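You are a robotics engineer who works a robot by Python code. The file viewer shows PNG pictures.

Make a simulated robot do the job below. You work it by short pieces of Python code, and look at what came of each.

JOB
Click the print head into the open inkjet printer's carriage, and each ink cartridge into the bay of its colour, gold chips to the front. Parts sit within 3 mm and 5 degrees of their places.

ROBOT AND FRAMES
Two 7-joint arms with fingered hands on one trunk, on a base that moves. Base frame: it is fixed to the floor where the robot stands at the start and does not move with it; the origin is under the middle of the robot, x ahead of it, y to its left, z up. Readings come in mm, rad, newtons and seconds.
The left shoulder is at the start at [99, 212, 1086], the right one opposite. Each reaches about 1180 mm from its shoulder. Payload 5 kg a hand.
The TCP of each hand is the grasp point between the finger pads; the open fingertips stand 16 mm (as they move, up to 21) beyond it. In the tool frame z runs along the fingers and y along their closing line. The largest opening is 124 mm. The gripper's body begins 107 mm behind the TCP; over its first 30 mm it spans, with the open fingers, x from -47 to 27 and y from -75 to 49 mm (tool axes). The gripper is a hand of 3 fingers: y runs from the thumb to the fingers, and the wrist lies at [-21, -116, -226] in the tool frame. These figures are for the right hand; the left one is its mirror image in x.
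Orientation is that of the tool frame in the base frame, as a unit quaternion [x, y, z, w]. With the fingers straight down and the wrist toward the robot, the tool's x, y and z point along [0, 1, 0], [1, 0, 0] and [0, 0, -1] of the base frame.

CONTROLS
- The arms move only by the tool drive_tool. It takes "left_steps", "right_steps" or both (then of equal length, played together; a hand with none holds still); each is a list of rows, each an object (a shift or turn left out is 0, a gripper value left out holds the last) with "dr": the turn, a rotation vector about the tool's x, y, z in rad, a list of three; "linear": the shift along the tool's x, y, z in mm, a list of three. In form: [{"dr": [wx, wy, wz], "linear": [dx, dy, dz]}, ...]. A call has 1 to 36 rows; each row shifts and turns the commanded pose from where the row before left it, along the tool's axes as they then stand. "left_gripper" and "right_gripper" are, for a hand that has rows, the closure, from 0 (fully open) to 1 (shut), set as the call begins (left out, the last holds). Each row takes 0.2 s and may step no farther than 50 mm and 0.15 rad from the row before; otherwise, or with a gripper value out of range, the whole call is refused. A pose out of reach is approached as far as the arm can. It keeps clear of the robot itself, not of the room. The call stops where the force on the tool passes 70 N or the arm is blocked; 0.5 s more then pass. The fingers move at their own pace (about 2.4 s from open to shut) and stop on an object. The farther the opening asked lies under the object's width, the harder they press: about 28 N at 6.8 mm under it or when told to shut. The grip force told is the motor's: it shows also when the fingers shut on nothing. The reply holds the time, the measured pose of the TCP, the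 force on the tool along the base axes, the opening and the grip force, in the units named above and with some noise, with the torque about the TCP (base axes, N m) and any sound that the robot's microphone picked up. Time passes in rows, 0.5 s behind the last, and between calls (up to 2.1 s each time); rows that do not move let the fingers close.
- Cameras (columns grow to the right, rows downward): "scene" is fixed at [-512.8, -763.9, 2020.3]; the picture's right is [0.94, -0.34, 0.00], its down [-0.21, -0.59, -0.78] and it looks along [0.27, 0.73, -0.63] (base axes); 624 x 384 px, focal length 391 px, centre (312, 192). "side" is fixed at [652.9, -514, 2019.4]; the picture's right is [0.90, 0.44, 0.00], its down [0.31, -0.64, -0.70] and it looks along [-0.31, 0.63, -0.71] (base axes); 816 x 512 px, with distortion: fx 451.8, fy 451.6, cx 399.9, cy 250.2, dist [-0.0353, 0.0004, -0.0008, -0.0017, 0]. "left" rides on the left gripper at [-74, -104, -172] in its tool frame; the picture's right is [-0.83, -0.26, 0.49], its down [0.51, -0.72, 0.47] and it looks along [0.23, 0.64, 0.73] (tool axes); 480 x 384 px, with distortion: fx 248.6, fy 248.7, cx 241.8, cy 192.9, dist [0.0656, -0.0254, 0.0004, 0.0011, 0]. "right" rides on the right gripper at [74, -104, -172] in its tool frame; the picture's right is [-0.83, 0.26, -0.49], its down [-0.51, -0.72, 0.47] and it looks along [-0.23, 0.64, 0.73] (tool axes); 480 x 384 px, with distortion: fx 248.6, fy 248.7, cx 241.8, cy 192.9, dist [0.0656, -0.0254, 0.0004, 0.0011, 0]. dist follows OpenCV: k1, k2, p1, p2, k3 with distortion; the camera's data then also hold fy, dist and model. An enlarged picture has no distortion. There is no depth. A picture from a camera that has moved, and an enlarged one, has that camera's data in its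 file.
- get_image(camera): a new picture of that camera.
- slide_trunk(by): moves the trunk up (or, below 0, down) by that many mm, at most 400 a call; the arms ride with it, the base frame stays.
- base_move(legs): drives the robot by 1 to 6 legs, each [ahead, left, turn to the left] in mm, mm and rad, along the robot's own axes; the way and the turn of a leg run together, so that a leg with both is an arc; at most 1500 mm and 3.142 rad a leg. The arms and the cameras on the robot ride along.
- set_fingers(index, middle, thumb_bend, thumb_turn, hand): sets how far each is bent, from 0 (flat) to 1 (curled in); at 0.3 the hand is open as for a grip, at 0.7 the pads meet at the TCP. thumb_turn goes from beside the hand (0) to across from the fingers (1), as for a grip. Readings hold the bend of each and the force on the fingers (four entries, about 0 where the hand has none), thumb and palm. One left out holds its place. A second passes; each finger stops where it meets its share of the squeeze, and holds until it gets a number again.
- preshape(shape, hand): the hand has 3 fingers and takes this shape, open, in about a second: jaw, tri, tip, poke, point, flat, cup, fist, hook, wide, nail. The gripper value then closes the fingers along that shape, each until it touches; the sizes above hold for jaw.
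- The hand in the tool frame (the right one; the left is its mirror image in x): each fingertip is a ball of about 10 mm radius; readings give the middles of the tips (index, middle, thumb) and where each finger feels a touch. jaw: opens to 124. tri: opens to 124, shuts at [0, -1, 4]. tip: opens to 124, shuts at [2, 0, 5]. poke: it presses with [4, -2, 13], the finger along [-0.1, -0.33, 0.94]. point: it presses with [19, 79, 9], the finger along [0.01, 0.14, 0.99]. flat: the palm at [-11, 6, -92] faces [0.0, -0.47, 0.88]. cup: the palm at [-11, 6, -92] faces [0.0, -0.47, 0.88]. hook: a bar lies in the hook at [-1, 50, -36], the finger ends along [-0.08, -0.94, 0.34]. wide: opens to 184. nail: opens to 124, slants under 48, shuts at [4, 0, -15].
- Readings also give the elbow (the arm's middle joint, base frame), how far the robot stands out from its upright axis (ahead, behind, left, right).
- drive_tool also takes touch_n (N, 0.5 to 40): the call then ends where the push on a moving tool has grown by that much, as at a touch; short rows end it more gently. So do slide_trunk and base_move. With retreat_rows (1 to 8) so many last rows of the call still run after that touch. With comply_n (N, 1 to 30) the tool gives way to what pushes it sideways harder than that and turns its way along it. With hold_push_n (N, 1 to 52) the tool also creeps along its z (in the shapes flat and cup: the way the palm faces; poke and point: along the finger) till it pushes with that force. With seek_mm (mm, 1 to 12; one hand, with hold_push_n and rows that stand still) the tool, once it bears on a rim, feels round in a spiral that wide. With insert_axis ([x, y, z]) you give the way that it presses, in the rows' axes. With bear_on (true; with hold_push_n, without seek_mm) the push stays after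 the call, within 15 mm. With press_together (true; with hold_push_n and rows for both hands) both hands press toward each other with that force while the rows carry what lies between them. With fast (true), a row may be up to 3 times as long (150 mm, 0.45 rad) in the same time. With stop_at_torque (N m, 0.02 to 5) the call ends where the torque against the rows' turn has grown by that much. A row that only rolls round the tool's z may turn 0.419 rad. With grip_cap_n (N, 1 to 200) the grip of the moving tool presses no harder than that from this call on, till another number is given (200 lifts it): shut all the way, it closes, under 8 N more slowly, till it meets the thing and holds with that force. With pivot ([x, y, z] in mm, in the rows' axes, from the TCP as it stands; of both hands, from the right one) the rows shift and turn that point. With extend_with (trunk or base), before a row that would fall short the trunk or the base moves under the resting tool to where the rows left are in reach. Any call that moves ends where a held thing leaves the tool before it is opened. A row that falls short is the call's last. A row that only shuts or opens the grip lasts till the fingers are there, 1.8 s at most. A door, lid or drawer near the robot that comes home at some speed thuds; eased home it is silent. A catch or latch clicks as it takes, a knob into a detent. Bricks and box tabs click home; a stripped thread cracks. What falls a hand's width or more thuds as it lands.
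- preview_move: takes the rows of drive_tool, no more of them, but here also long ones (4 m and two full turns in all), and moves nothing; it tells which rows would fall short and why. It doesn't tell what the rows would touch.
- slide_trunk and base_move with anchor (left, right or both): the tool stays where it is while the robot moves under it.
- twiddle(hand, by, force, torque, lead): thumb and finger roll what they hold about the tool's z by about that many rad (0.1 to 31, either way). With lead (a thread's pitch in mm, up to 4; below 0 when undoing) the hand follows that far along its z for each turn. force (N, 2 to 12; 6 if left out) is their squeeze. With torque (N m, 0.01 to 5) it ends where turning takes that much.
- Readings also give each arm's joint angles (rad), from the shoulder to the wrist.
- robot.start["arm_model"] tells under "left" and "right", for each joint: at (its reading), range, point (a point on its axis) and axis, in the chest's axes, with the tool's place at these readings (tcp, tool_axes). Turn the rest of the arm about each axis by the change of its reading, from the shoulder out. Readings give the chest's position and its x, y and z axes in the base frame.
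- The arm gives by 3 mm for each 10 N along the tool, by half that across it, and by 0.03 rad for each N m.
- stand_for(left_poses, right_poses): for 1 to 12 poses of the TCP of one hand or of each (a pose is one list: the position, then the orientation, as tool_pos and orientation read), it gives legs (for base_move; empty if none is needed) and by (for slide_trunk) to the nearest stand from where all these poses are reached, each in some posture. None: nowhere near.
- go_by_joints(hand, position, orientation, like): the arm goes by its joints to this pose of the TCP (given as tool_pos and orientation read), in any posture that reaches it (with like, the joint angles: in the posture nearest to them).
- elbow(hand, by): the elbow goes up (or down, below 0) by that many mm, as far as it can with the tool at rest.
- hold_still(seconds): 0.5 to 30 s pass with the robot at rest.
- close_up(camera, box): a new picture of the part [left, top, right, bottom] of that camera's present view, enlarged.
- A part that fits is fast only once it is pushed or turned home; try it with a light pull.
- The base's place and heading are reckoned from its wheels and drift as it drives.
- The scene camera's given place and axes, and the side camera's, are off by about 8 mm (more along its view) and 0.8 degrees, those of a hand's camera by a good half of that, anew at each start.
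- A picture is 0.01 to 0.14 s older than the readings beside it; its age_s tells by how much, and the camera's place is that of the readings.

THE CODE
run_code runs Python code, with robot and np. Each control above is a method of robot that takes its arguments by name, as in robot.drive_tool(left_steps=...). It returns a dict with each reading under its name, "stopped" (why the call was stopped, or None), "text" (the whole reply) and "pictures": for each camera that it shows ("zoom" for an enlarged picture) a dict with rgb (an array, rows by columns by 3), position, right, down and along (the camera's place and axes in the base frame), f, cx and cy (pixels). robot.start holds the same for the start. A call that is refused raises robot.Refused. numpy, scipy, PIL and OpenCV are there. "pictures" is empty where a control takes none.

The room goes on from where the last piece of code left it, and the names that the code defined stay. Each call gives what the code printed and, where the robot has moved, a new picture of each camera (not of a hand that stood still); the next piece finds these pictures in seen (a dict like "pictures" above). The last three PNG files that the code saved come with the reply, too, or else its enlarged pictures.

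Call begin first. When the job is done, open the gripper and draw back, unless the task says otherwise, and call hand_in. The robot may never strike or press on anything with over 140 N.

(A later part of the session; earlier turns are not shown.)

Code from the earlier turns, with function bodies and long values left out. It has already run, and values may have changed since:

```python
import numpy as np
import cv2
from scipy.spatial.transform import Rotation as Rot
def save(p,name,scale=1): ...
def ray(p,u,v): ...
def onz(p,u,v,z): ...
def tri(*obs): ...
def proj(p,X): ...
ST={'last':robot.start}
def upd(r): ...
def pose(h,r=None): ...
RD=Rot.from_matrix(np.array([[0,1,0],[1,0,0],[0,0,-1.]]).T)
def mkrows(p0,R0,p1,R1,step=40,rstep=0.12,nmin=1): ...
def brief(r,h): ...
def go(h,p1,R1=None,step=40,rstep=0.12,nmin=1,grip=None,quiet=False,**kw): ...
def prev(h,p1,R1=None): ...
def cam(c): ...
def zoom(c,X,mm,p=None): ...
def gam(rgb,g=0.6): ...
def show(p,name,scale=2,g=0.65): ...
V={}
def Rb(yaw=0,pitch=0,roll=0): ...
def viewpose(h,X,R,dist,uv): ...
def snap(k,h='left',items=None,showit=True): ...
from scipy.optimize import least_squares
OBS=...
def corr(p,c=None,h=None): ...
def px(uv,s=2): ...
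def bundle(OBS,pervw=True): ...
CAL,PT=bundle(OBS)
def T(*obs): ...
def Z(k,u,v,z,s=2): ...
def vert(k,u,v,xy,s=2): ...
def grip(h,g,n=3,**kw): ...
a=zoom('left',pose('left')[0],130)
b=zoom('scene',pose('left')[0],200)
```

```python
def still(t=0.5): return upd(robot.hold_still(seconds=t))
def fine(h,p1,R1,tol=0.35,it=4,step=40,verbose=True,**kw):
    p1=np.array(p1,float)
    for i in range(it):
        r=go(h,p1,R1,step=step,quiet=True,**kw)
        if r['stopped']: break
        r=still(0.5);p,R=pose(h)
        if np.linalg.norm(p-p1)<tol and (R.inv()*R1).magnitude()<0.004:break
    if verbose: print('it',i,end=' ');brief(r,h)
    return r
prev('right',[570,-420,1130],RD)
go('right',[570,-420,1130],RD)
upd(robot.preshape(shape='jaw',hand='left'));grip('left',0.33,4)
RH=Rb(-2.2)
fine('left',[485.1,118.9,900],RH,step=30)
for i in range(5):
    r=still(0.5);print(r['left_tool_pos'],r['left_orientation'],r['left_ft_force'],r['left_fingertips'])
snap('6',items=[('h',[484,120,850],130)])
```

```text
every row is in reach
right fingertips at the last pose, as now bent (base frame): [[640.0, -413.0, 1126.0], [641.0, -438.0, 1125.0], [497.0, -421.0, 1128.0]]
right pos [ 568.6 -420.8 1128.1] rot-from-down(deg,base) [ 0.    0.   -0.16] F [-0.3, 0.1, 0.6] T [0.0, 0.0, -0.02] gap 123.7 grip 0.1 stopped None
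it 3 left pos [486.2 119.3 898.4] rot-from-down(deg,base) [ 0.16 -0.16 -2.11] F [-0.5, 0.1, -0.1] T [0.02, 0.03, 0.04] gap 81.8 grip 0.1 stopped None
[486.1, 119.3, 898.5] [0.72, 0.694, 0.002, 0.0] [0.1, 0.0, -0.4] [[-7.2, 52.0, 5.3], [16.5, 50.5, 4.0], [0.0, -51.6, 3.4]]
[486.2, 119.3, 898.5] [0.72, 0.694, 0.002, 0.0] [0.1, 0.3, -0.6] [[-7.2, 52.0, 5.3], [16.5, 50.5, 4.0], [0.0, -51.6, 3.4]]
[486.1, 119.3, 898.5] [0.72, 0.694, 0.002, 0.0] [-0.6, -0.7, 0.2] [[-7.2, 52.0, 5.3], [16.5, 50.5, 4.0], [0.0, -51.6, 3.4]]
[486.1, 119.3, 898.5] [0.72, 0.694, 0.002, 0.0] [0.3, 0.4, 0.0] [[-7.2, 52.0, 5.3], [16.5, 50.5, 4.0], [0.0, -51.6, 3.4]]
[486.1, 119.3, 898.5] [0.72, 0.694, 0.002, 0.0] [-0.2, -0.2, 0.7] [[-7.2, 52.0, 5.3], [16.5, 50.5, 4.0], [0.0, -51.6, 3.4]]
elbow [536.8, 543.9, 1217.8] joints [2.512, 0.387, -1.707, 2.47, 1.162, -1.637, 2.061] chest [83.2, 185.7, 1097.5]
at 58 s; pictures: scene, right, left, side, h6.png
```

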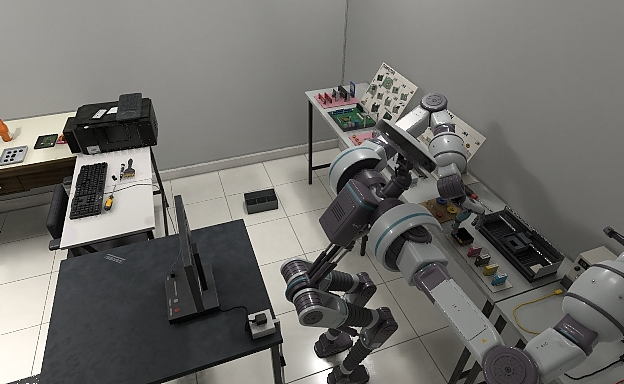

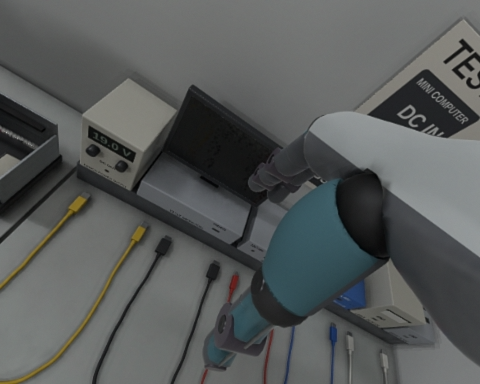

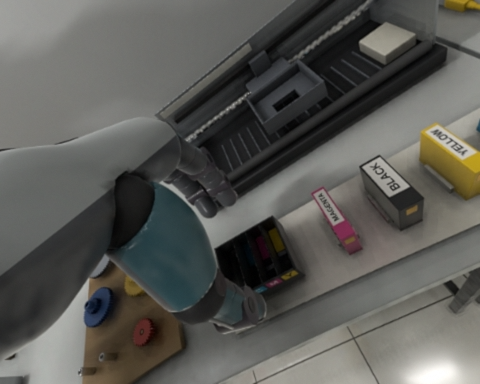

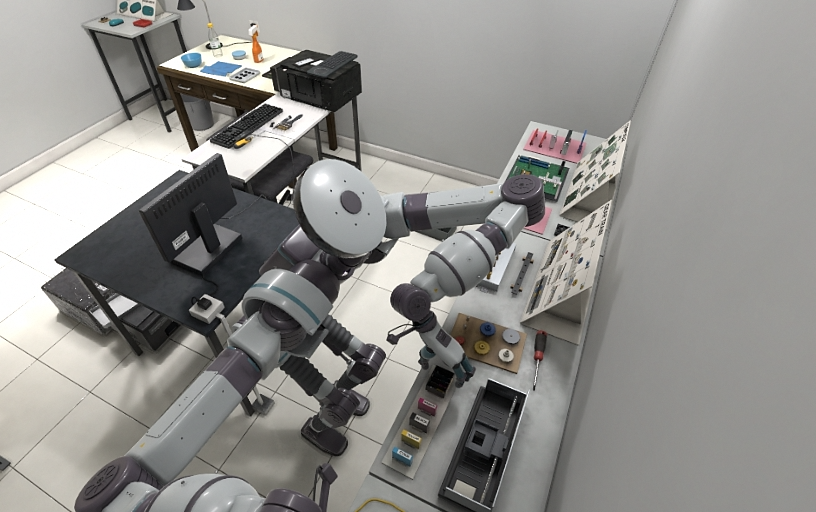

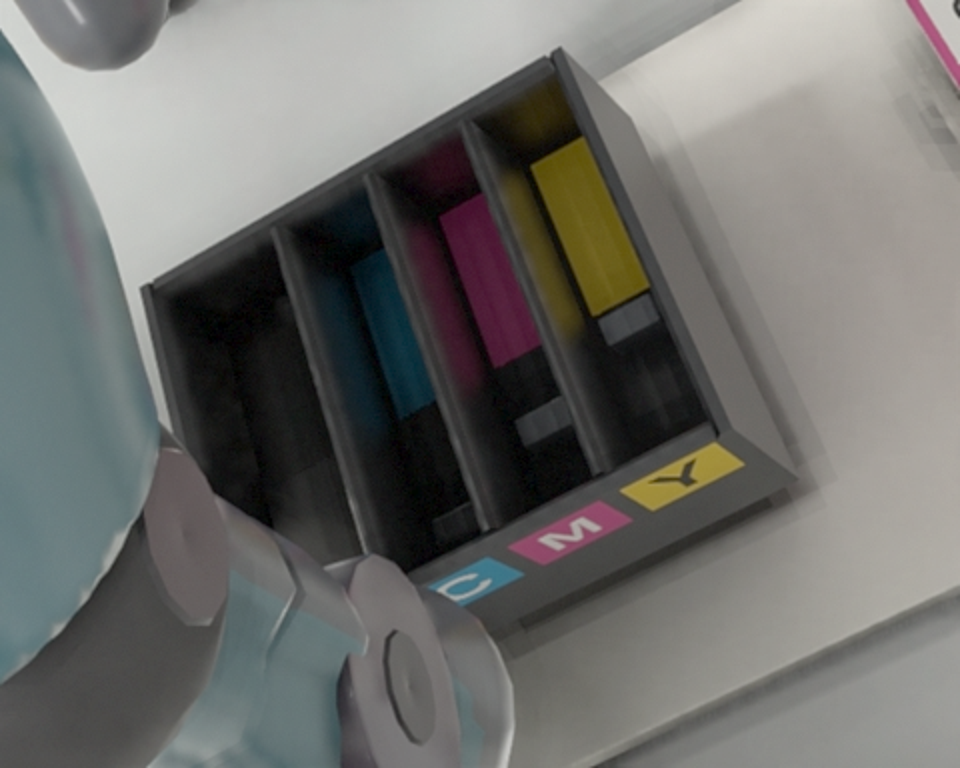

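```python
def step(h,d,n=1,dr=None,**kw):
    p,R=pose(h)
    row={'linear':(R.inv().apply(np.array(d,float))/n).tolist()}
    if dr is not None: row['dr']=(R.inv().apply(np.radians(dr))/n).tolist()
    return upd(robot.drive_tool(**{h+'_steps':[row]*n},**kw))
print(pose('left')[0])
for d in ([0,0,0],[0,0,0],[-1,0,0],[-1,0,0],[0,0,2],[0,1,0],[0,-1,0],[0,0,0],[2,0,0],[0,0,-2]):
    r=step('left',d);a=r['left_tool_pos'];r=still();print(d,a,r['left_tool_pos'],r['chest position'],r['left_orientation'])
```

```text
[486.1 119.3 898.5]
[0, 0, 0] [486.1, 119.3, 898.5] [486.1, 119.3, 898.5] [83.2, 185.7, 1097.5] [0.72, 0.694, 0.002, 0.0]
[0, 0, 0] [486.1, 119.3, 898.5] [486.1, 119.3, 898.5] [83.2, 185.7, 1097.5] [0.72, 0.694, 0.002, 0.0]
[-1, 0, 0] [484.9, 119.8, 898.9] [485.0, 119.8, 898.9] [83.2, 185.7, 1097.5] [0.72, 0.694, 0.002, 0.0]
[-1, 0, 0] [484.8, 118.0, 898.6] [484.8, 118.0, 898.6] [83.2, 185.8, 1097.5] [0.72, 0.694, 0.002, 0.0]
[0, 0, 2] [481.5, 119.0, 900.8] [481.6, 119.0, 900.6] [83.2, 185.8, 1097.5] [0.72, 0.694, 0.002, 0.0]
[0, 1, 0] [482.1, 119.3, 901.1] [482.2, 119.3, 901.1] [83.2, 185.7, 1097.5] [0.72, 0.694, 0.002, 0.0]
[0, -1, 0] [483.1, 119.8, 900.5] [483.1, 119.8, 900.4] [83.2, 185.8, 1097.5] [0.72, 0.694, 0.002, 0.0]
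[0, 0, 0] [483.0, 119.8, 900.4] [483.0, 119.8, 900.4] [83.2, 185.7, 1097.5] [0.72, 0.694, 0.002, 0.0]
[2, 0, 0] [485.0, 118.8, 900.0] [484.8, 118.8, 899.9] [83.2, 185.8, 1097.5] [0.72, 0.694, 0.002, 0.0]
[0, 0, -2] [485.0, 117.5, 898.8] [484.9, 117.4, 899.0] [83.2, 185.7, 1097.5] [0.72, 0.694, 0.002, 0.0]
at 67 s; pictures: scene, side
```

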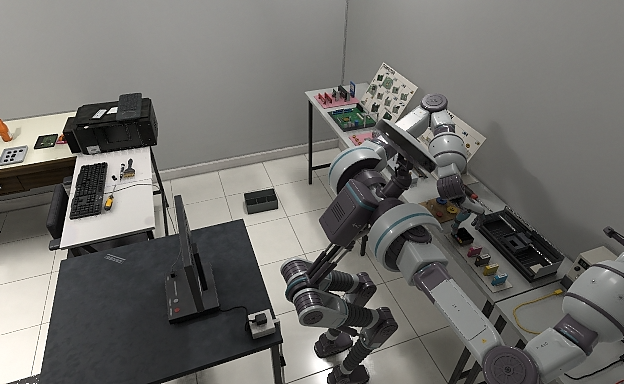

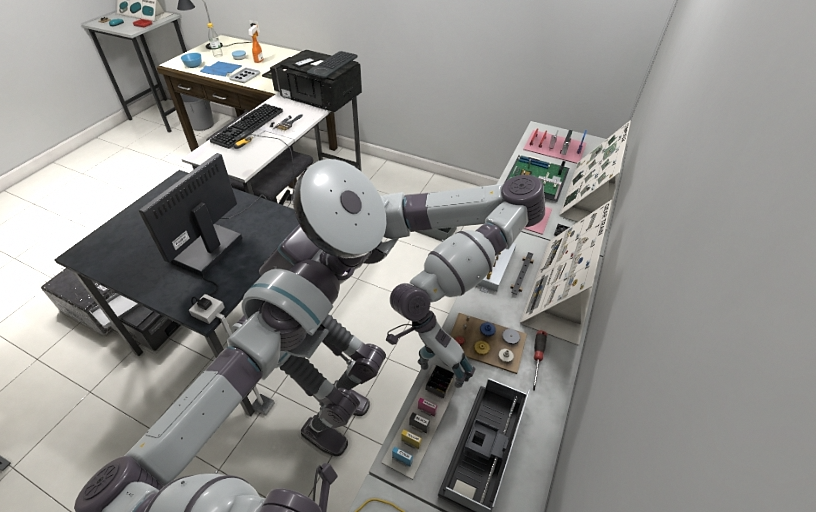

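```python
def gray(p): return cv2.cvtColor(p['rgb'],cv2.COLOR_RGB2GRAY).astype(np.float32)
box=[300,150,440,262]
def zb(): return robot.close_up(camera='left',box=box)['pictures']['zoom']
z0=zb();p0=pose('left')[0];X=np.array([485,-10,865.]);u0=proj(z0,X);print(u0)
g0=gray(z0);c=np.round(u0).astype(int)
tpl=g0[c[1]-50:c[1]+50,c[0]-50:c[0]+50]
def match(g,tpl):
    m=cv2.matchTemplate(g,tpl,cv2.TM_CCOEFF_NORMED);_,mx,_,(x,y)=cv2.minMaxLoc(m)
    dx=0.5*(m[y,x-1]-m[y,x+1])/(m[y,x-1]-2*m[y,x]+m[y,x+1]);dy=0.5*(m[y-1,x]-m[y+1,x])/(m[y-1,x]-2*m[y,x]+m[y+1,x])
    return np.array([x+dx,y+dy])+np.array(tpl.shape[::-1])/2
cum=np.zeros(3)
for d in ([0,0,0.5],[0,0,-0.5],[1,0,0],[-1,0,0],[0,1,0],[0,-1,0],[0,0,0.1],[0,0,-0.1]):
    step('left',d);still();z=zb();cum+=d
    zc=dict(z0);zc['position']=z0['position']+cum
    print(cum,'read',(pose('left')[0]-p0).round(1),'cam',(z['position']-z0['position']).round(1),'px by cam',(proj(z,X)-u0).round(1),'px by cmd',(proj(zc,X)-u0).round(1),'seen',(match(gray(z),tpl)-c).round(1))
show(z,'a.png',1)
```

```text
[293.2388765  109.22583005]
[0.  0.  0.5] read [-0.2  0.8 -0.1] cam [-0.4  0.8  1.1] px by cam [ 0.8 -0.2] px by cmd [0.2 1. ] seen [0.3 2.3]
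[0. 0. 0.] read [1.3 1.  0. ] cam [ 0.  -0.6  1.3] px by cam [-1.6  4.1] px by cmd [0. 0.] seen [1.2 3.4]
[1. 0. 0.] read [0.9 0.5 0.3] cam [-0.5  1.7  0.5] px by cam [ 3.9 -5.1] px by cmd [2.7 2.8] seen [6.  4.5]
[0. 0. 0.] read [-0.5  1.   0.7] cam [-1.3  1.3 -0.8] px by cam [ 1. -8.] px by cmd [0. 0.] seen [-0.2 -0.6]
[0. 1. 0.] read [0.1 2.  0.2] cam [0.8 2.1 0.2] px by cam [10.4 -3. ] px by cmd [ 3.9 -2.3] seen [ 8.  -1.2]
[0. 0. 0.] read [0.1 2.  0.2] cam [0.8 2.1 0.2] px by cam [10.4 -3. ] px by cmd [0. 0.] seen [ 7.9 -1.1]
[0.  0.  0.1] read [1.4 1.9 1.1] cam [1.3 1.8 0.9] px by cam [10.4 -1.9] px by cmd [0.  0.2] seen [8.1 1.2]
[0. 0. 0.] read [1.4 2.  1.1] cam [1.3 1.9 0.9] px by cam [10.8 -2.2] px by cmd [0. 0.] seen [8.1 1. ]
at 74 s; pictures: scene, side, a.png
```

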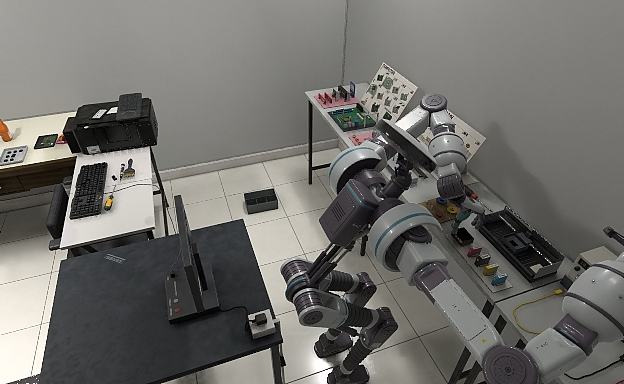

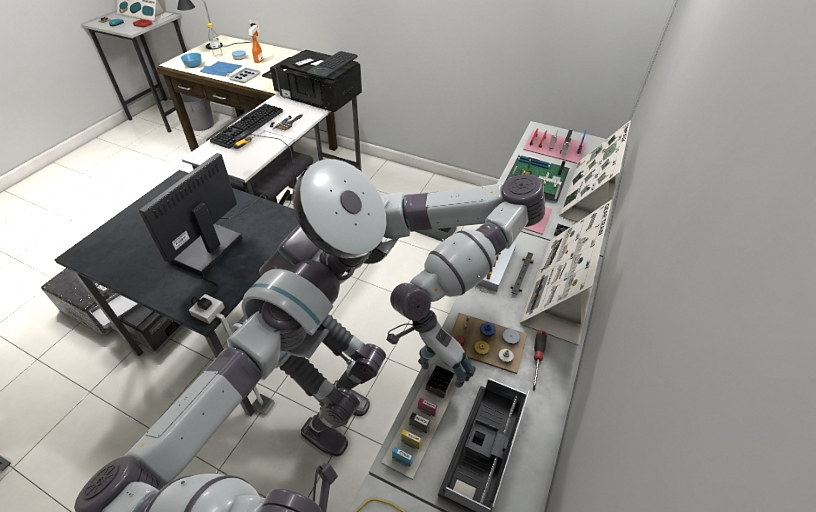

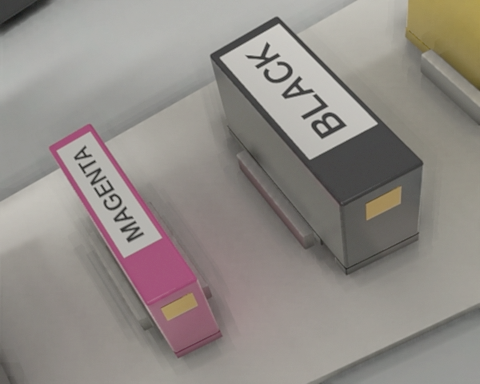

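```python
OBS['h6']=dict(hBL=(140,286),hBR=(560,47),hFR=(730,428),yBL=(530,165),yFL=(595,318),kFL=(401,419))
import inspect
def bundle(OBS):
    names=sorted({n for o in OBS.values() for n in o if sum(n in oo for oo in OBS.values())>1})
    vws=sorted({k[1:] for k in OBS})
    X0=np.array([tri(*[(V[k],*px(o[n])) for k,o in OBS.items() if n in o])[0] for n in names])
    def unpack(x): return {'left':x[:6],'right':x[6:12]},x[12:12+6*len(vws)].reshape(-1,6),x[12+6*len(vws):].reshape(-1,3)
    def res(x,det=False):
        c,dv,X=unpack(x);out=[];D={}
        for k,o in OBS.items():
            p=corr(V[k],c[V[k].get('hand','left')]+dv[vws.index(k[1:])])
            for n,uv in o.items():
                if n in names:
                    e=proj(p,X[names.index(n)])-px(uv);out+=list(e/0.5);D[k,n]=e
        if det:return D
        for h in c: out+=list(c[h][:3]/3.5)+list(c[h][3:]/0.008)
        out+=list((dv[:,:3]/0.6).ravel())+list((dv[:,3:]/0.0007).ravel())
        return np.array(out)
    s=least_squares(res,np.r_[np.zeros(12+6*len(vws)),X0.ravel()],x_scale='jac',loss='soft_l1',f_scale=2)
    c,dv,X=unpack(s.x);D=res(s.x,True)
    cov=np.linalg.inv(s.jac.T@s.jac);sd=np.sqrt(np.diag(cov))
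    print('cal',{h:np.r_[c[h][:3],np.degrees(c[h][3:])].round(2) for h in c},'sd',sd[:3].round(2),np.degrees(sd[3:6]).round(2),'pt sd',sd[-3:].round(2))
    print('rms px',np.sqrt(np.mean([e@e for e in D.values()])),'worst',sorted([(round(float(np.linalg.norm(e)),1),k) for k,e in D.items()])[-4:])
    print('per view',{v:np.r_[d[:3],np.degrees(d[3:])].round(2).tolist() for v,d in zip(vws,dv)})
    return c,dict(zip(names,X)),dict(zip(vws,dv))
CAL,PT,DV=bundle(OBS)
for n,X in PT.items():print(n,X.round(1),end='; ')
HC=np.mean([PT[n] for n in ('hBL','hBR','hFL','hFR')],0);print('\n',HC)
r=go('left',[HC[0]+0.5,HC[1]-1,HC[2]-1.5],RH,step=8,touch_n=4);still();brief(ST['last'],'left')
snap('7',items=[('h',[484,120,850],130)])
b=zoom('scene',HC,200);show(b,'b.png',1.5)
```

```text
cal {'left': array([ 3.34,  1.36, -1.05,  0.14,  0.6 ,  0.2 ]), 'right': array([-0.,  0., -0.,  0.,  0., -0.])} sd [1.45 1.31 1.99] [0.15 0.14 0.2 ] pt sd [0.86 0.89 2.12]
rms px 0.5671002872693198 worst [(1.2, ('h1', 'hFR')), (1.2, ('h1', 'kFR')), (1.7, ('h3', 'hFR')), (2.0, ('c1', 'cFL'))]
per view {'1': [0.44, 0.77, 0.72, -0.04, -0.01, -0.05], '2': [0.09, 0.31, 0.6, 0.02, 0.02, 0.06], '3': [-0.35, -0.49, -0.34, 0.02, 0.0, 0.01], '4': [0.14, 0.01, -0.14, -0.03, -0.0, -0.02], '5': [-0.6, -0.72, -0.09, 0.03, 0.0, 0.03], '6': [0.34, 0.15, -0.74, -0.01, -0.0, -0.02]}
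bFL [612.2  41.7 861.6]; bFR [611.6 -36.9 861.7]; cBL [676.1  41.3 882.1]; cBR [676.3 -37.2 881.2]; cFL [612.1  41.6 881.5]; cFR [611.9 -36.8 881.1]; hBL [514.7 154.1 860.6]; hBR [512.1  82.7 860.8]; hFL [457.3 156.1 860.9]; hFR [454.7  84.6 860.9]; iBL [676.9  39.  863.5]; iBR [672.7 -33.8 867.6]; kBL [510.  128.7 843.6]; kFL [485.3 129.8 842.3]; kFR [484.7 118.9 844. ]; mlBL [505.   39.  865.9]; mlFL [469.   40.2 865.7]; mlFR [468.6  30.2 865.6]; oBL [650.   18.8 867.2]; oBR [649.8 -14.4 867.2]; tBL [531.5 172.5 821.2]; tFL [442.  175.4 821.3]; tab [699.3  13.6 881.9]; yBL [508.8  97.3 843.8]; yBR [508.4  86.4 843.1]; yFL [483.9  98.2 842.4]; yFR [483.6  87.4 843. ]; 
 [484.68697244 119.37034909 860.78655837]
left pos [484.2 119.1 857.8] rot-from-down(deg,base) [-0.41  0.24 -1.94] F [0.1, 0.0, -0.7] T [-0.02, -0.02, 0.0] gap 81.8 grip 0.0 stopped None
left pos [484.3 119.3 857.7] rot-from-down(deg,base) [-0.41  0.24 -1.94] F [0.0, -0.6, -0.3] T [-0.02, -0.02, 0.02] gap 81.8 grip 0.0 stopped None
elbow [544.5, 536.5, 1194.7] joints [2.463, 0.374, -1.775, 2.48, 1.07, -1.628, 2.103] chest [83.5, 185.9, 1094.3]
at 78 s; pictures: scene, left, side, h7.png, b.png
```

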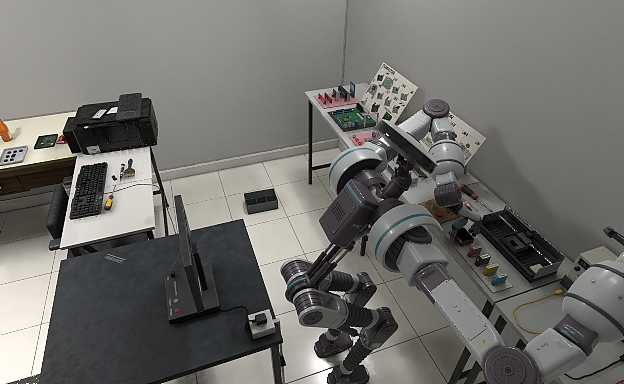

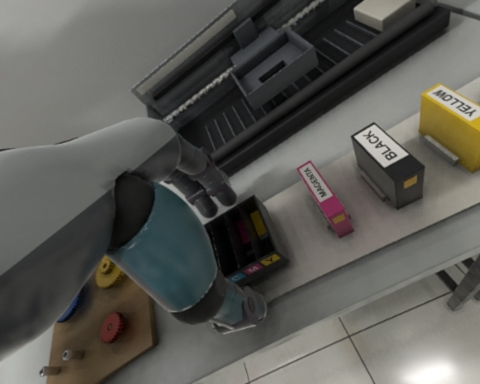

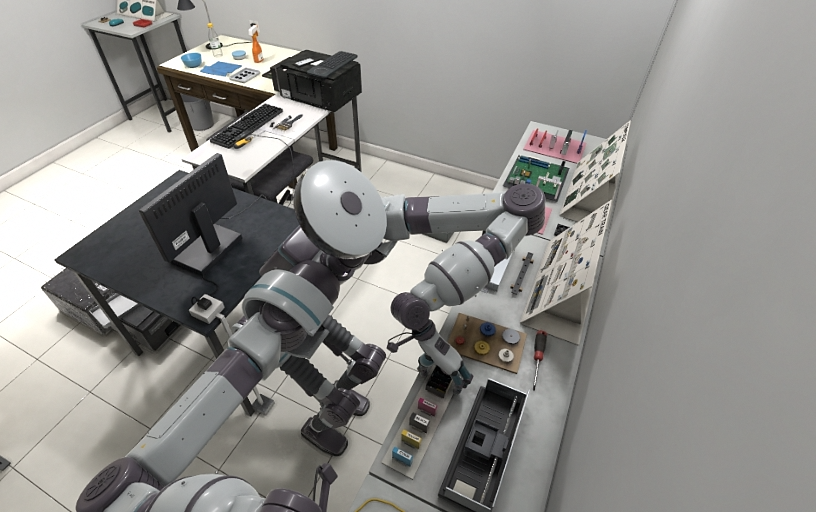

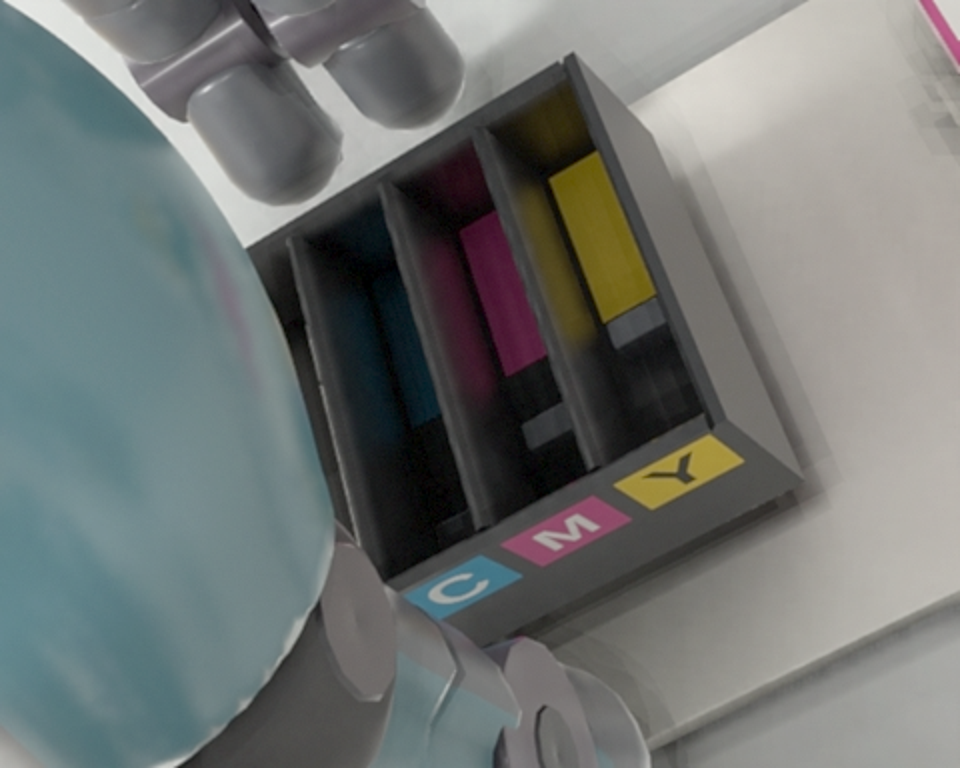

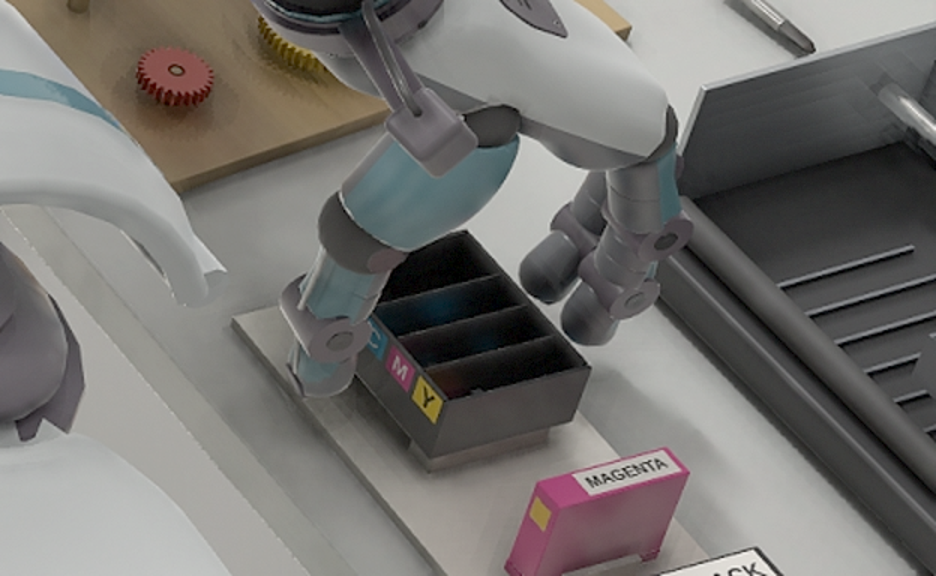

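```python
r=grip('left',1.0,1,grip_cap_n=14);r=grip('left',1.0,4);brief(r,'left');print(r['text'])
snap('8',items=[('h',[484,120,850],130)])
r=step('left',[0,0,20],n=5);brief(r,'left')
r=step('left',[0,0,50],n=4);brief(r,'left');r=still(1);brief(r,'left')
snap('9',items=[('h',pose('left')[0]+[0,0,-8],130)])
b=zoom('scene',pose('left')[0],200);show(b,'b.png',1.5)
```

```text
left pos [484.4 119.3 857.8] rot-from-down(deg,base) [-0.41  0.24 -1.94] F [0.9, -0.2, 0.5] T [-0.01, -0.02, 0.0] gap 50.7 grip 13.6 stopped None
clock: 80.5
left_tool_pos: [484.4, 119.3, 857.8]
left_orientation: [0.719, 0.695, -0.004, 0.001]
left_ft_force: [0.9, -0.2, 0.5]
left_mean force: [0.47, -0.21, 0.47]
left_wrist_torque: [-0.01, -0.02, 0.0]
left_finger_gap: 50.7
left_grip_force: 13.6
left_shape: jaw
left_bend: [0.54, 0.54, 0.53, 1.0]
left_finger forces: [9.1, 4.8, 0.0, 0.0, 13.4, 0.0]
left_fingertips: [[-8.0, 34.7, 4.5], [15.9, 34.7, 5.0], [-0.7, -38.2, 4.2]]
left_touch: [[-7.8, 28.0, 4.9], [16.3, 28.2, 5.5], [0.5, -30.9, 3.6]]
left_joint angles: [2.463, 0.374, -1.775, 2.48, 1.07, -1.628, 2.103]
left_elbow: [544.5, 536.5, 1194.7]
right_tool_pos: [569.6, -421.2, 1127.2]
right_orientation: [0.708, 0.706, 0.0, 0.001]
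right_ft_force: [0.3, 0.3, -0.6]
right_mean force: [-0.38, -0.05, 0.0]
right_wrist_torque: [0.0, 0.02, 0.01]
right_finger_gap: 123.7
right_grip_force: 0.1
right_shape: jaw
right_bend: [0.3, 0.3, 0.3, 0.97]
right_finger forces: [0.0, 0.0, 0.1, 0.0, 0.1, 0.1]
right_fingertips: [[9.2, 70.2, 4.0], [-15.8, 72.0, 4.3], [-0.2, -72.1, 2.4]]
right_joint angles: [1.977, 1.655, -0.75, 1.857, -1.524, 1.504, -2.913]
right_elbow: [86.2, -503.6, 1114.0]
left joints allow a turn about the tool's z of: [4.887, -0.873]
trunk travel left (down, up): [-272.0, 292.0]
robot x, y, heading: [-1.4, 183.9, -0.001]
stands out: [668.0, 298.0, 441.0, 763.0]
chest position: [83.5, 185.8, 1094.3]
chest axes: [[0.8058, -0.004, -0.5922], [0.005, 1.0, 0.0], [0.5922, -0.003, 0.8058]]
elbow [544.5, 536.5, 1194.7] joints [2.463, 0.374, -1.775, 2.48, 1.07, -1.628, 2.103] chest [83.5, 185.8, 1094.3]
left pos [483.1 117.9 876.6] rot-from-down(deg,base) [-0.41  0.24 -1.94] F [-0.1, 0.1, -0.5] T [-0.01, -0.01, 0.03] gap 50.7 grip 13.8 stopped None
left pos [484.  116.8 927. ] rot-from-down(deg,base) [-0.32  0.16 -1.94] F [0.0, 0.0, -0.7] T [0.01, -0.04, 0.01] gap 50.7 grip 15.1 stopped None
left pos [484.4 116.8 926.8] rot-from-down(deg,base) [-0.41  0.08 -2.11] F [-0.3, 0.2, -0.4] T [0.01, 0.01, 0.02] gap 50.7 grip 13.6 stopped None
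elbow [531.4, 550.3, 1238.4] joints [2.555, 0.401, -1.649, 2.461, 1.241, -1.639, 2.035] chest [83.5, 185.8, 1094.2]
at 86 s; pictures: scene, left, side, h8.png, h9.png, b.png
```

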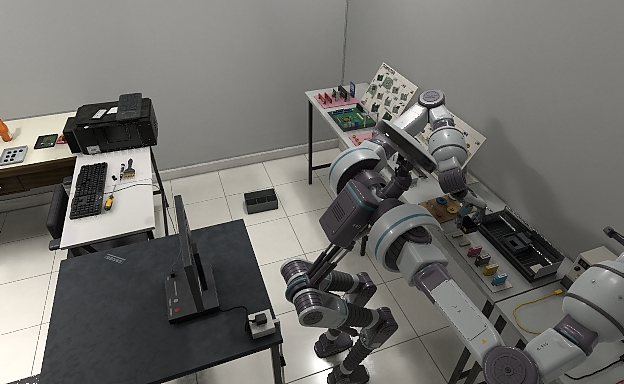

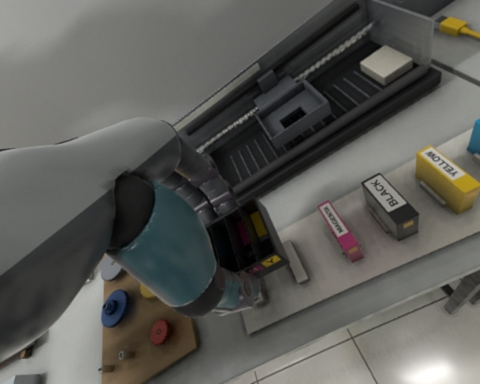

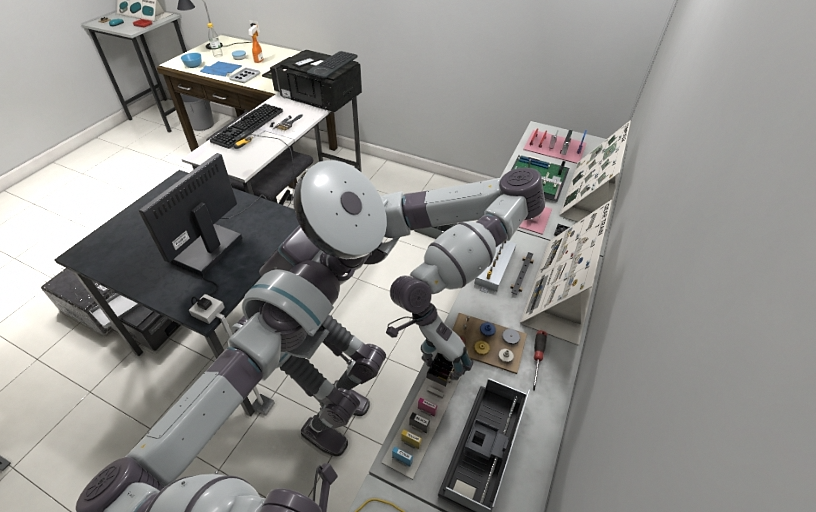

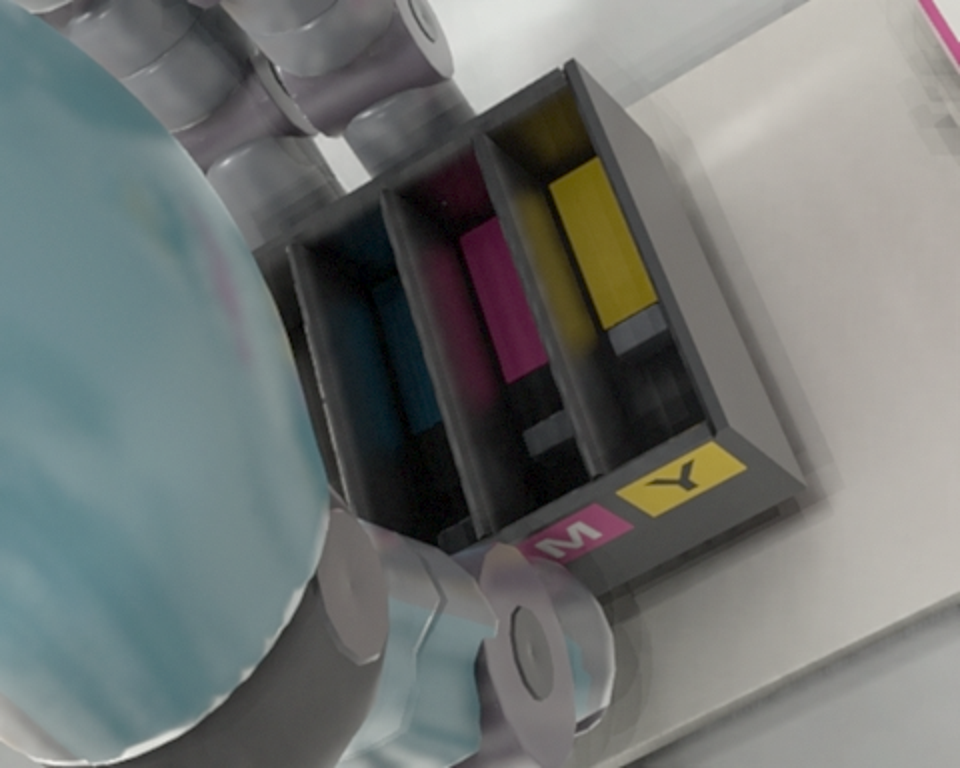

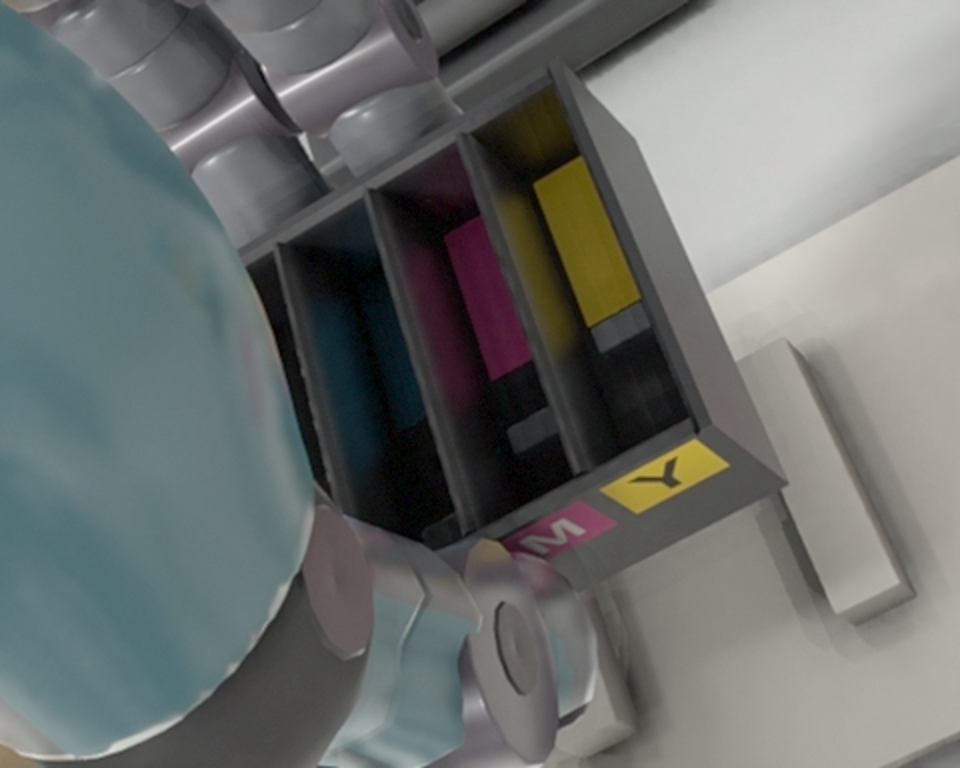

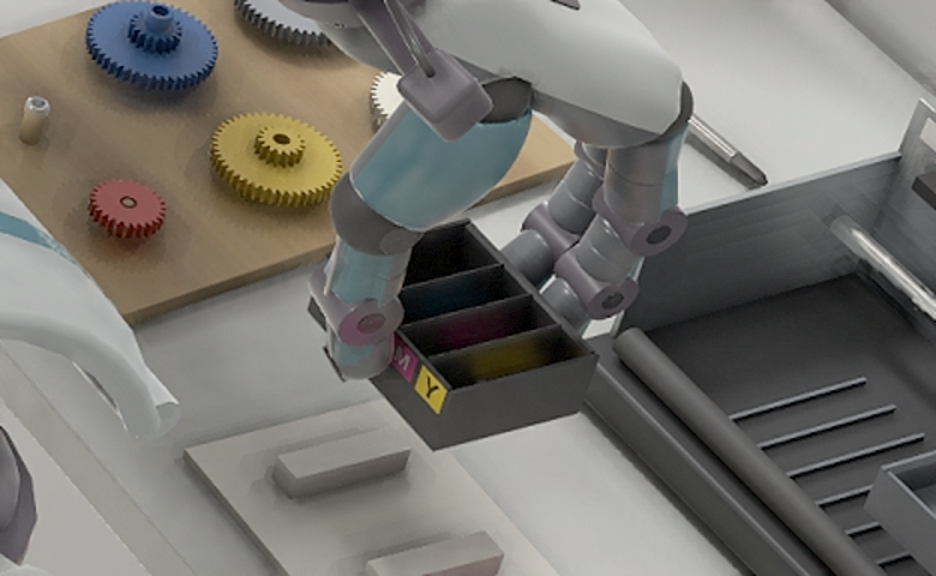

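```python
def camfix(k,obs,pts,rs=0.0007):
    # refine this picture's camera pose from known world points
    h=V[k].get('hand','left')
    def res(x):
        p=corr(V[k],CAL[h]+x)
        return np.r_[np.concatenate([(proj(p,pts[n])-px(uv))/0.5 for n,uv in obs.items()]),x[:3]/0.7,x[3:]/rs]
    s=least_squares(res,np.zeros(6),loss='soft_l1',f_scale=2);print(k,'camfix',s.x[:3].round(2),np.degrees(s.x[3:]).round(2),'res',np.abs(s.fun[:-6]*0.5).max().round(1))
    return corr(V[k],CAL[h]+s.x)
def objfit(p,obs,model,t0,R0,st=3,sr=0.05):
    def res(x):
        R=Rot.from_rotvec(x[3:])*R0
        return np.r_[np.concatenate([(proj(p,t0+x[:3]+R.apply(model[n]))-px(uv))/0.5 for n,uv in obs.items()]),x[:3]/st,x[3:]/sr]
    s=least_squares(res,np.zeros(6),loss='soft_l1',f_scale=2);R=Rot.from_rotvec(s.x[3:])*R0
    sd=np.sqrt(np.diag(np.linalg.inv(s.jac.T@s.jac)))
    print('obj',(t0+s.x[:3]).round(2),'rot',np.degrees(R.as_rotvec()).round(2),'res',np.abs(s.fun[:-6]*0.5).max().round(1),'sd',sd[:3].round(2),np.degrees(sd[3:]).round(2))
    return t0+s.x[:3],R
RH0=Rot.from_euler('z',-2.05,degrees=True)
HM={n:RH0.inv().apply(PT[n]-HC) for n in ('hBL','hBR','hFL','hFR','yBL','yFL','yBR','yFR','kBL','kFL','kFR')}
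print({n:v.round(1).tolist() for n,v in HM.items()})
o7=dict(hBR=(573,52),hFR=(728,421),yBL=(549,178),yFL=(605,323))
p7=camfix('h7',o7,PT)
# define extra model points from the pre-grasp picture
def onplane(p,uv,P0,n):
    o,d=ray(p,*px(uv));return o+d*((P0-o)@n)/(d@n)
ex,ey=RH0.apply([1,0,0]),RH0.apply([0,1,0])
e7=dict(bFR=(803,482),L1=(613,485),L2=(711,435),L3=(745,460),L4=(650,510))
for n,uv in e7.items(): HM[n]=RH0.inv().apply(onplane(p7,uv,PT['hFR'],ex)-HC);print(n,HM[n].round(1))
HM['bBR']=RH0.inv().apply(onplane(p7,(650,130),PT['hFR'],ey)-HC);print(HM['bBR'].round(1))
t7,R7=objfit(p7,{**o7,**e7,'bBR':(650,130)},HM,HC,RH0)
o9=dict(hBR=(558,58),hFR=(713,425),bFR=(788,484),bBR=(635,138),yBL=(533,183),yFL=(590,328),L1=(599,489),L2=(697,437),L3=(730,464),L4=(637,514))
q=dict(p7);q.update({k:V['h9'][k] for k in ('f','cx','cy')})
t9,R9=objfit(q,o9,HM,HC,RH0)
CC=np.mean([PT[n] for n in ('cBL','cBR','cFL','cFR')],0);print('carriage',CC)
tp,tR=V['h7']['tool'];print('head in hand offset',t9-tp)
RC=Rb(-0.2)
go('left',pose('left')[0]+[0,0,15],RH)
go('left',[CC[0]+0.3,CC[1],942],RC,step=20)
go('left',[CC[0]+0.3,CC[1],916],RC,step=8,touch_n=3)
snap('10',items=[('h',pose('left')[0]+[0,-10,-20],150)])
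b=zoom('side',CC,200);show(b,'b.png',1.3)
```

```text
{'hBL': [28.8, 35.8, -0.2], 'hBR': [28.7, -35.7, -0.0], 'hFL': [-28.7, 35.7, 0.2], 'hFR': [-28.7, -35.8, 0.1], 'yBL': [24.9, -21.2, -17.0], 'yFL': [-0.0, -21.2, -18.4], 'yBR': [24.9, -32.1, -17.7], 'yFR': [0.0, -32.0, -17.7], 'kBL': [24.9, 10.2, -17.1], 'kFL': [0.2, 10.4, -18.5], 'kFR': [0.0, -0.5, -16.8]}
h7 camfix [-1.13 -0.34  1.14] [-0.   -0.01 -0.  ] res 1.0
bFR [-28.7 -35.6 -25.9]
L1 [-28.7 -20.   -1.2]
L2 [-28.7 -33.   -1.5]
L3 [-28.7 -33.1 -12. ]
L4 [-28.7 -19.7 -12.1]
[ 29.5 -35.8 -26.1]
obj [484.7  119.33 860.88] rot [ 0.14 -0.13 -2.12] res 0.9 sd [0.26 0.13 0.49] [0.24 0.2  0.11]
obj [483.66 119.55 860.59] rot [ 0.21  0.2  -1.76] res 1.1 sd [0.28 0.15 0.55] [0.26 0.23 0.12]
carriage [644.08337554   2.24193937 881.48125001]
head in hand offset [-0.64115743  0.15444487  2.88991708]
left pos [484.7 118.6 941.3] rot-from-down(deg,base) [ 0.16  0.16 -1.94] F [0.6, 0.4, -1.1] T [0.04, -0.03, 0.01] gap 50.7 grip 14.0 stopped None
left pos [642.3   1.4 944.4] rot-from-down(deg,base) [-0.24  0.08 -0.49] F [0.3, 0.5, 0.0] T [-0.02, 0.01, -0.01] gap 51.1 grip 13.8 stopped None
left pos [644.1   3.  916.2] rot-from-down(deg,base) [ 0.24 -0.08 -0.49] F [0.5, 0.1, -0.7] T [0.0, 0.0, -0.02] gap 51.1 grip 14.0 stopped None
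elbow [558.9, 459.6, 1214.9] joints [2.489, 0.211, -1.716, 1.967, 1.159, -1.513, 1.789] chest [83.4, 186.6, 1095.3]
at 91 s; pictures: scene, left, side, h10.png, b.png
```

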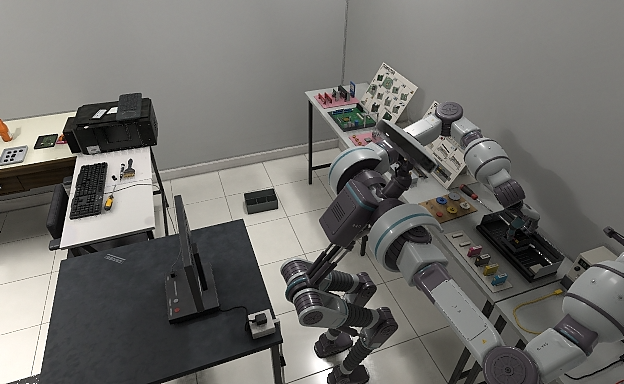

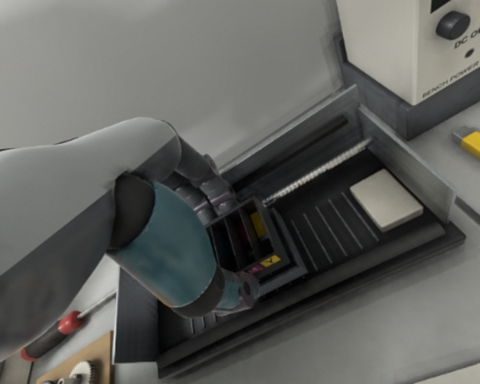

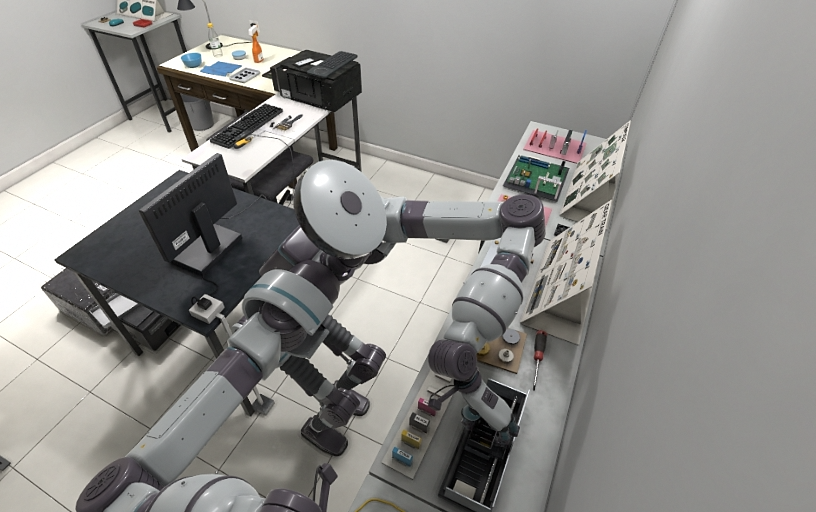

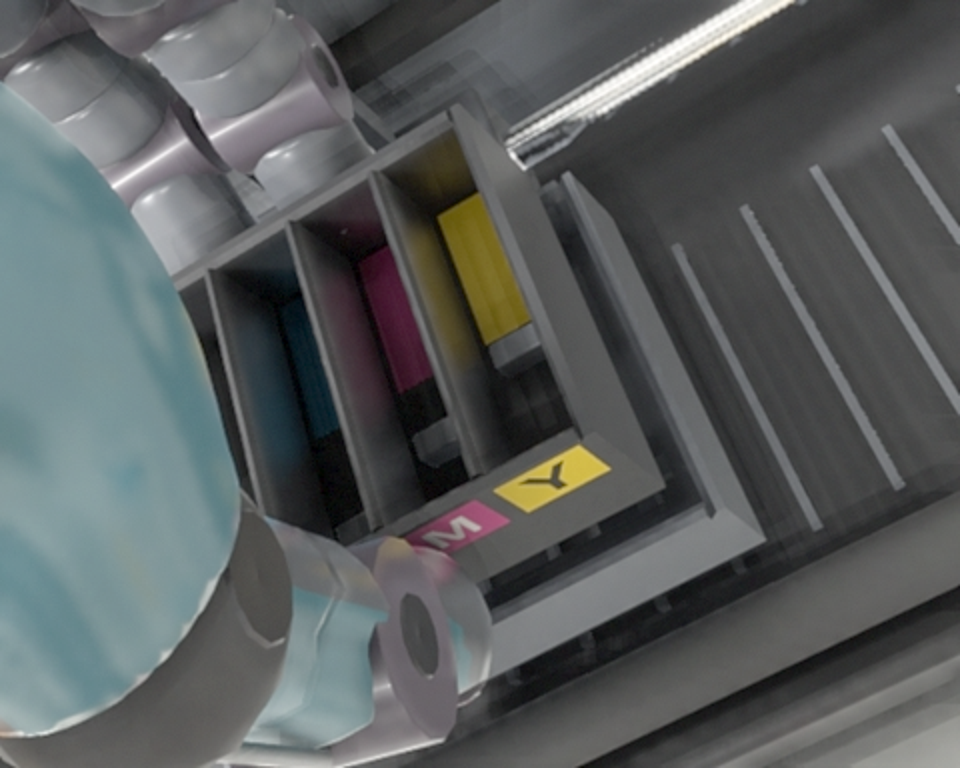

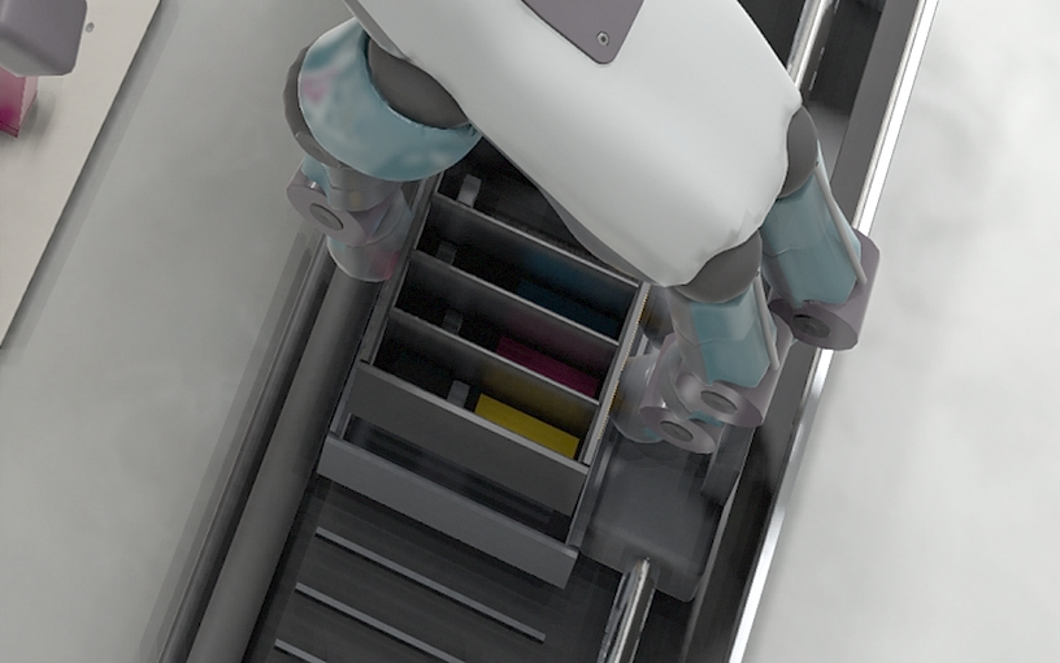

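```python
p10=camfix('h10',dict(cBR=(568,171),cFR=(722,513),bFR=(766,541)),PT)
tp,tR=V['h10']['tool']
o10=dict(hBR=(457,104),hFR=(597,433),bFR=(665,486),yBL=(437,216),yFL=(487,346),L1=(494,490),L2=(580,445),L3=(611,469),L4=(529,514))
t10,R10=objfit(p10,o10,HM,tp+[-0.6,0.2,2.9],Rot.identity(),st=1.5)
print('offset',t10-CC)
print('carr yaw',np.degrees(np.arctan2(*( (PT['cBL']+PT['cBR']-PT['cFL']-PT['cFR'])[[1,0]]))),np.degrees(np.arctan2(*((PT['cFL']+PT['cBL']-PT['cFR']-PT['cBR'])[[1,0]])))-90)
```

```text
h10 camfix [ 1.54 -0.56 -0.08] [-0.    0.   -0.01] res 2.1
obj [643.12   2.83 918.39] rot [ 0.19 -0.3  -0.35] res 1.0 sd [0.29 0.16 0.54] [0.33 0.25 0.14]
offset [-0.96321266  0.58798507 36.90677301]
carr yaw -0.2904407903042637 -0.01612869437595066
at 91 s; pictures: none, as the robot has not moved
```

```python
r=step('left',[1.0,-0.6,-9],n=4,touch_n=3);brief(r,'left')
snap('11',items=[('h',pose('left')[0]+[0,-20,-20],110)])
b=zoom('side',CC+[0,-20,0],130);show(b,'b.png',1.3)
```

```text
left pos [645.7   2.  907.3] rot-from-down(deg,base) [ 0.16 -0.16 -0.49] F [-0.8, -0.6, 0.3] T [0.0, -0.03, 0.04] gap 51.1 grip 14.1 stopped stopped in row 4 (left hand): the force on the tool changed by as much as was asked; the commanded pose now lies on the row's line, as far along as the tool got
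elbow [559.7, 456.0, 1208.0] joints [2.477, 0.204, -1.721, 1.963, 1.145, -1.513, 1.796] chest [83.3, 186.7, 1095.3]
at 94 s; pictures: scene, left, side, h11.png, b.png
```

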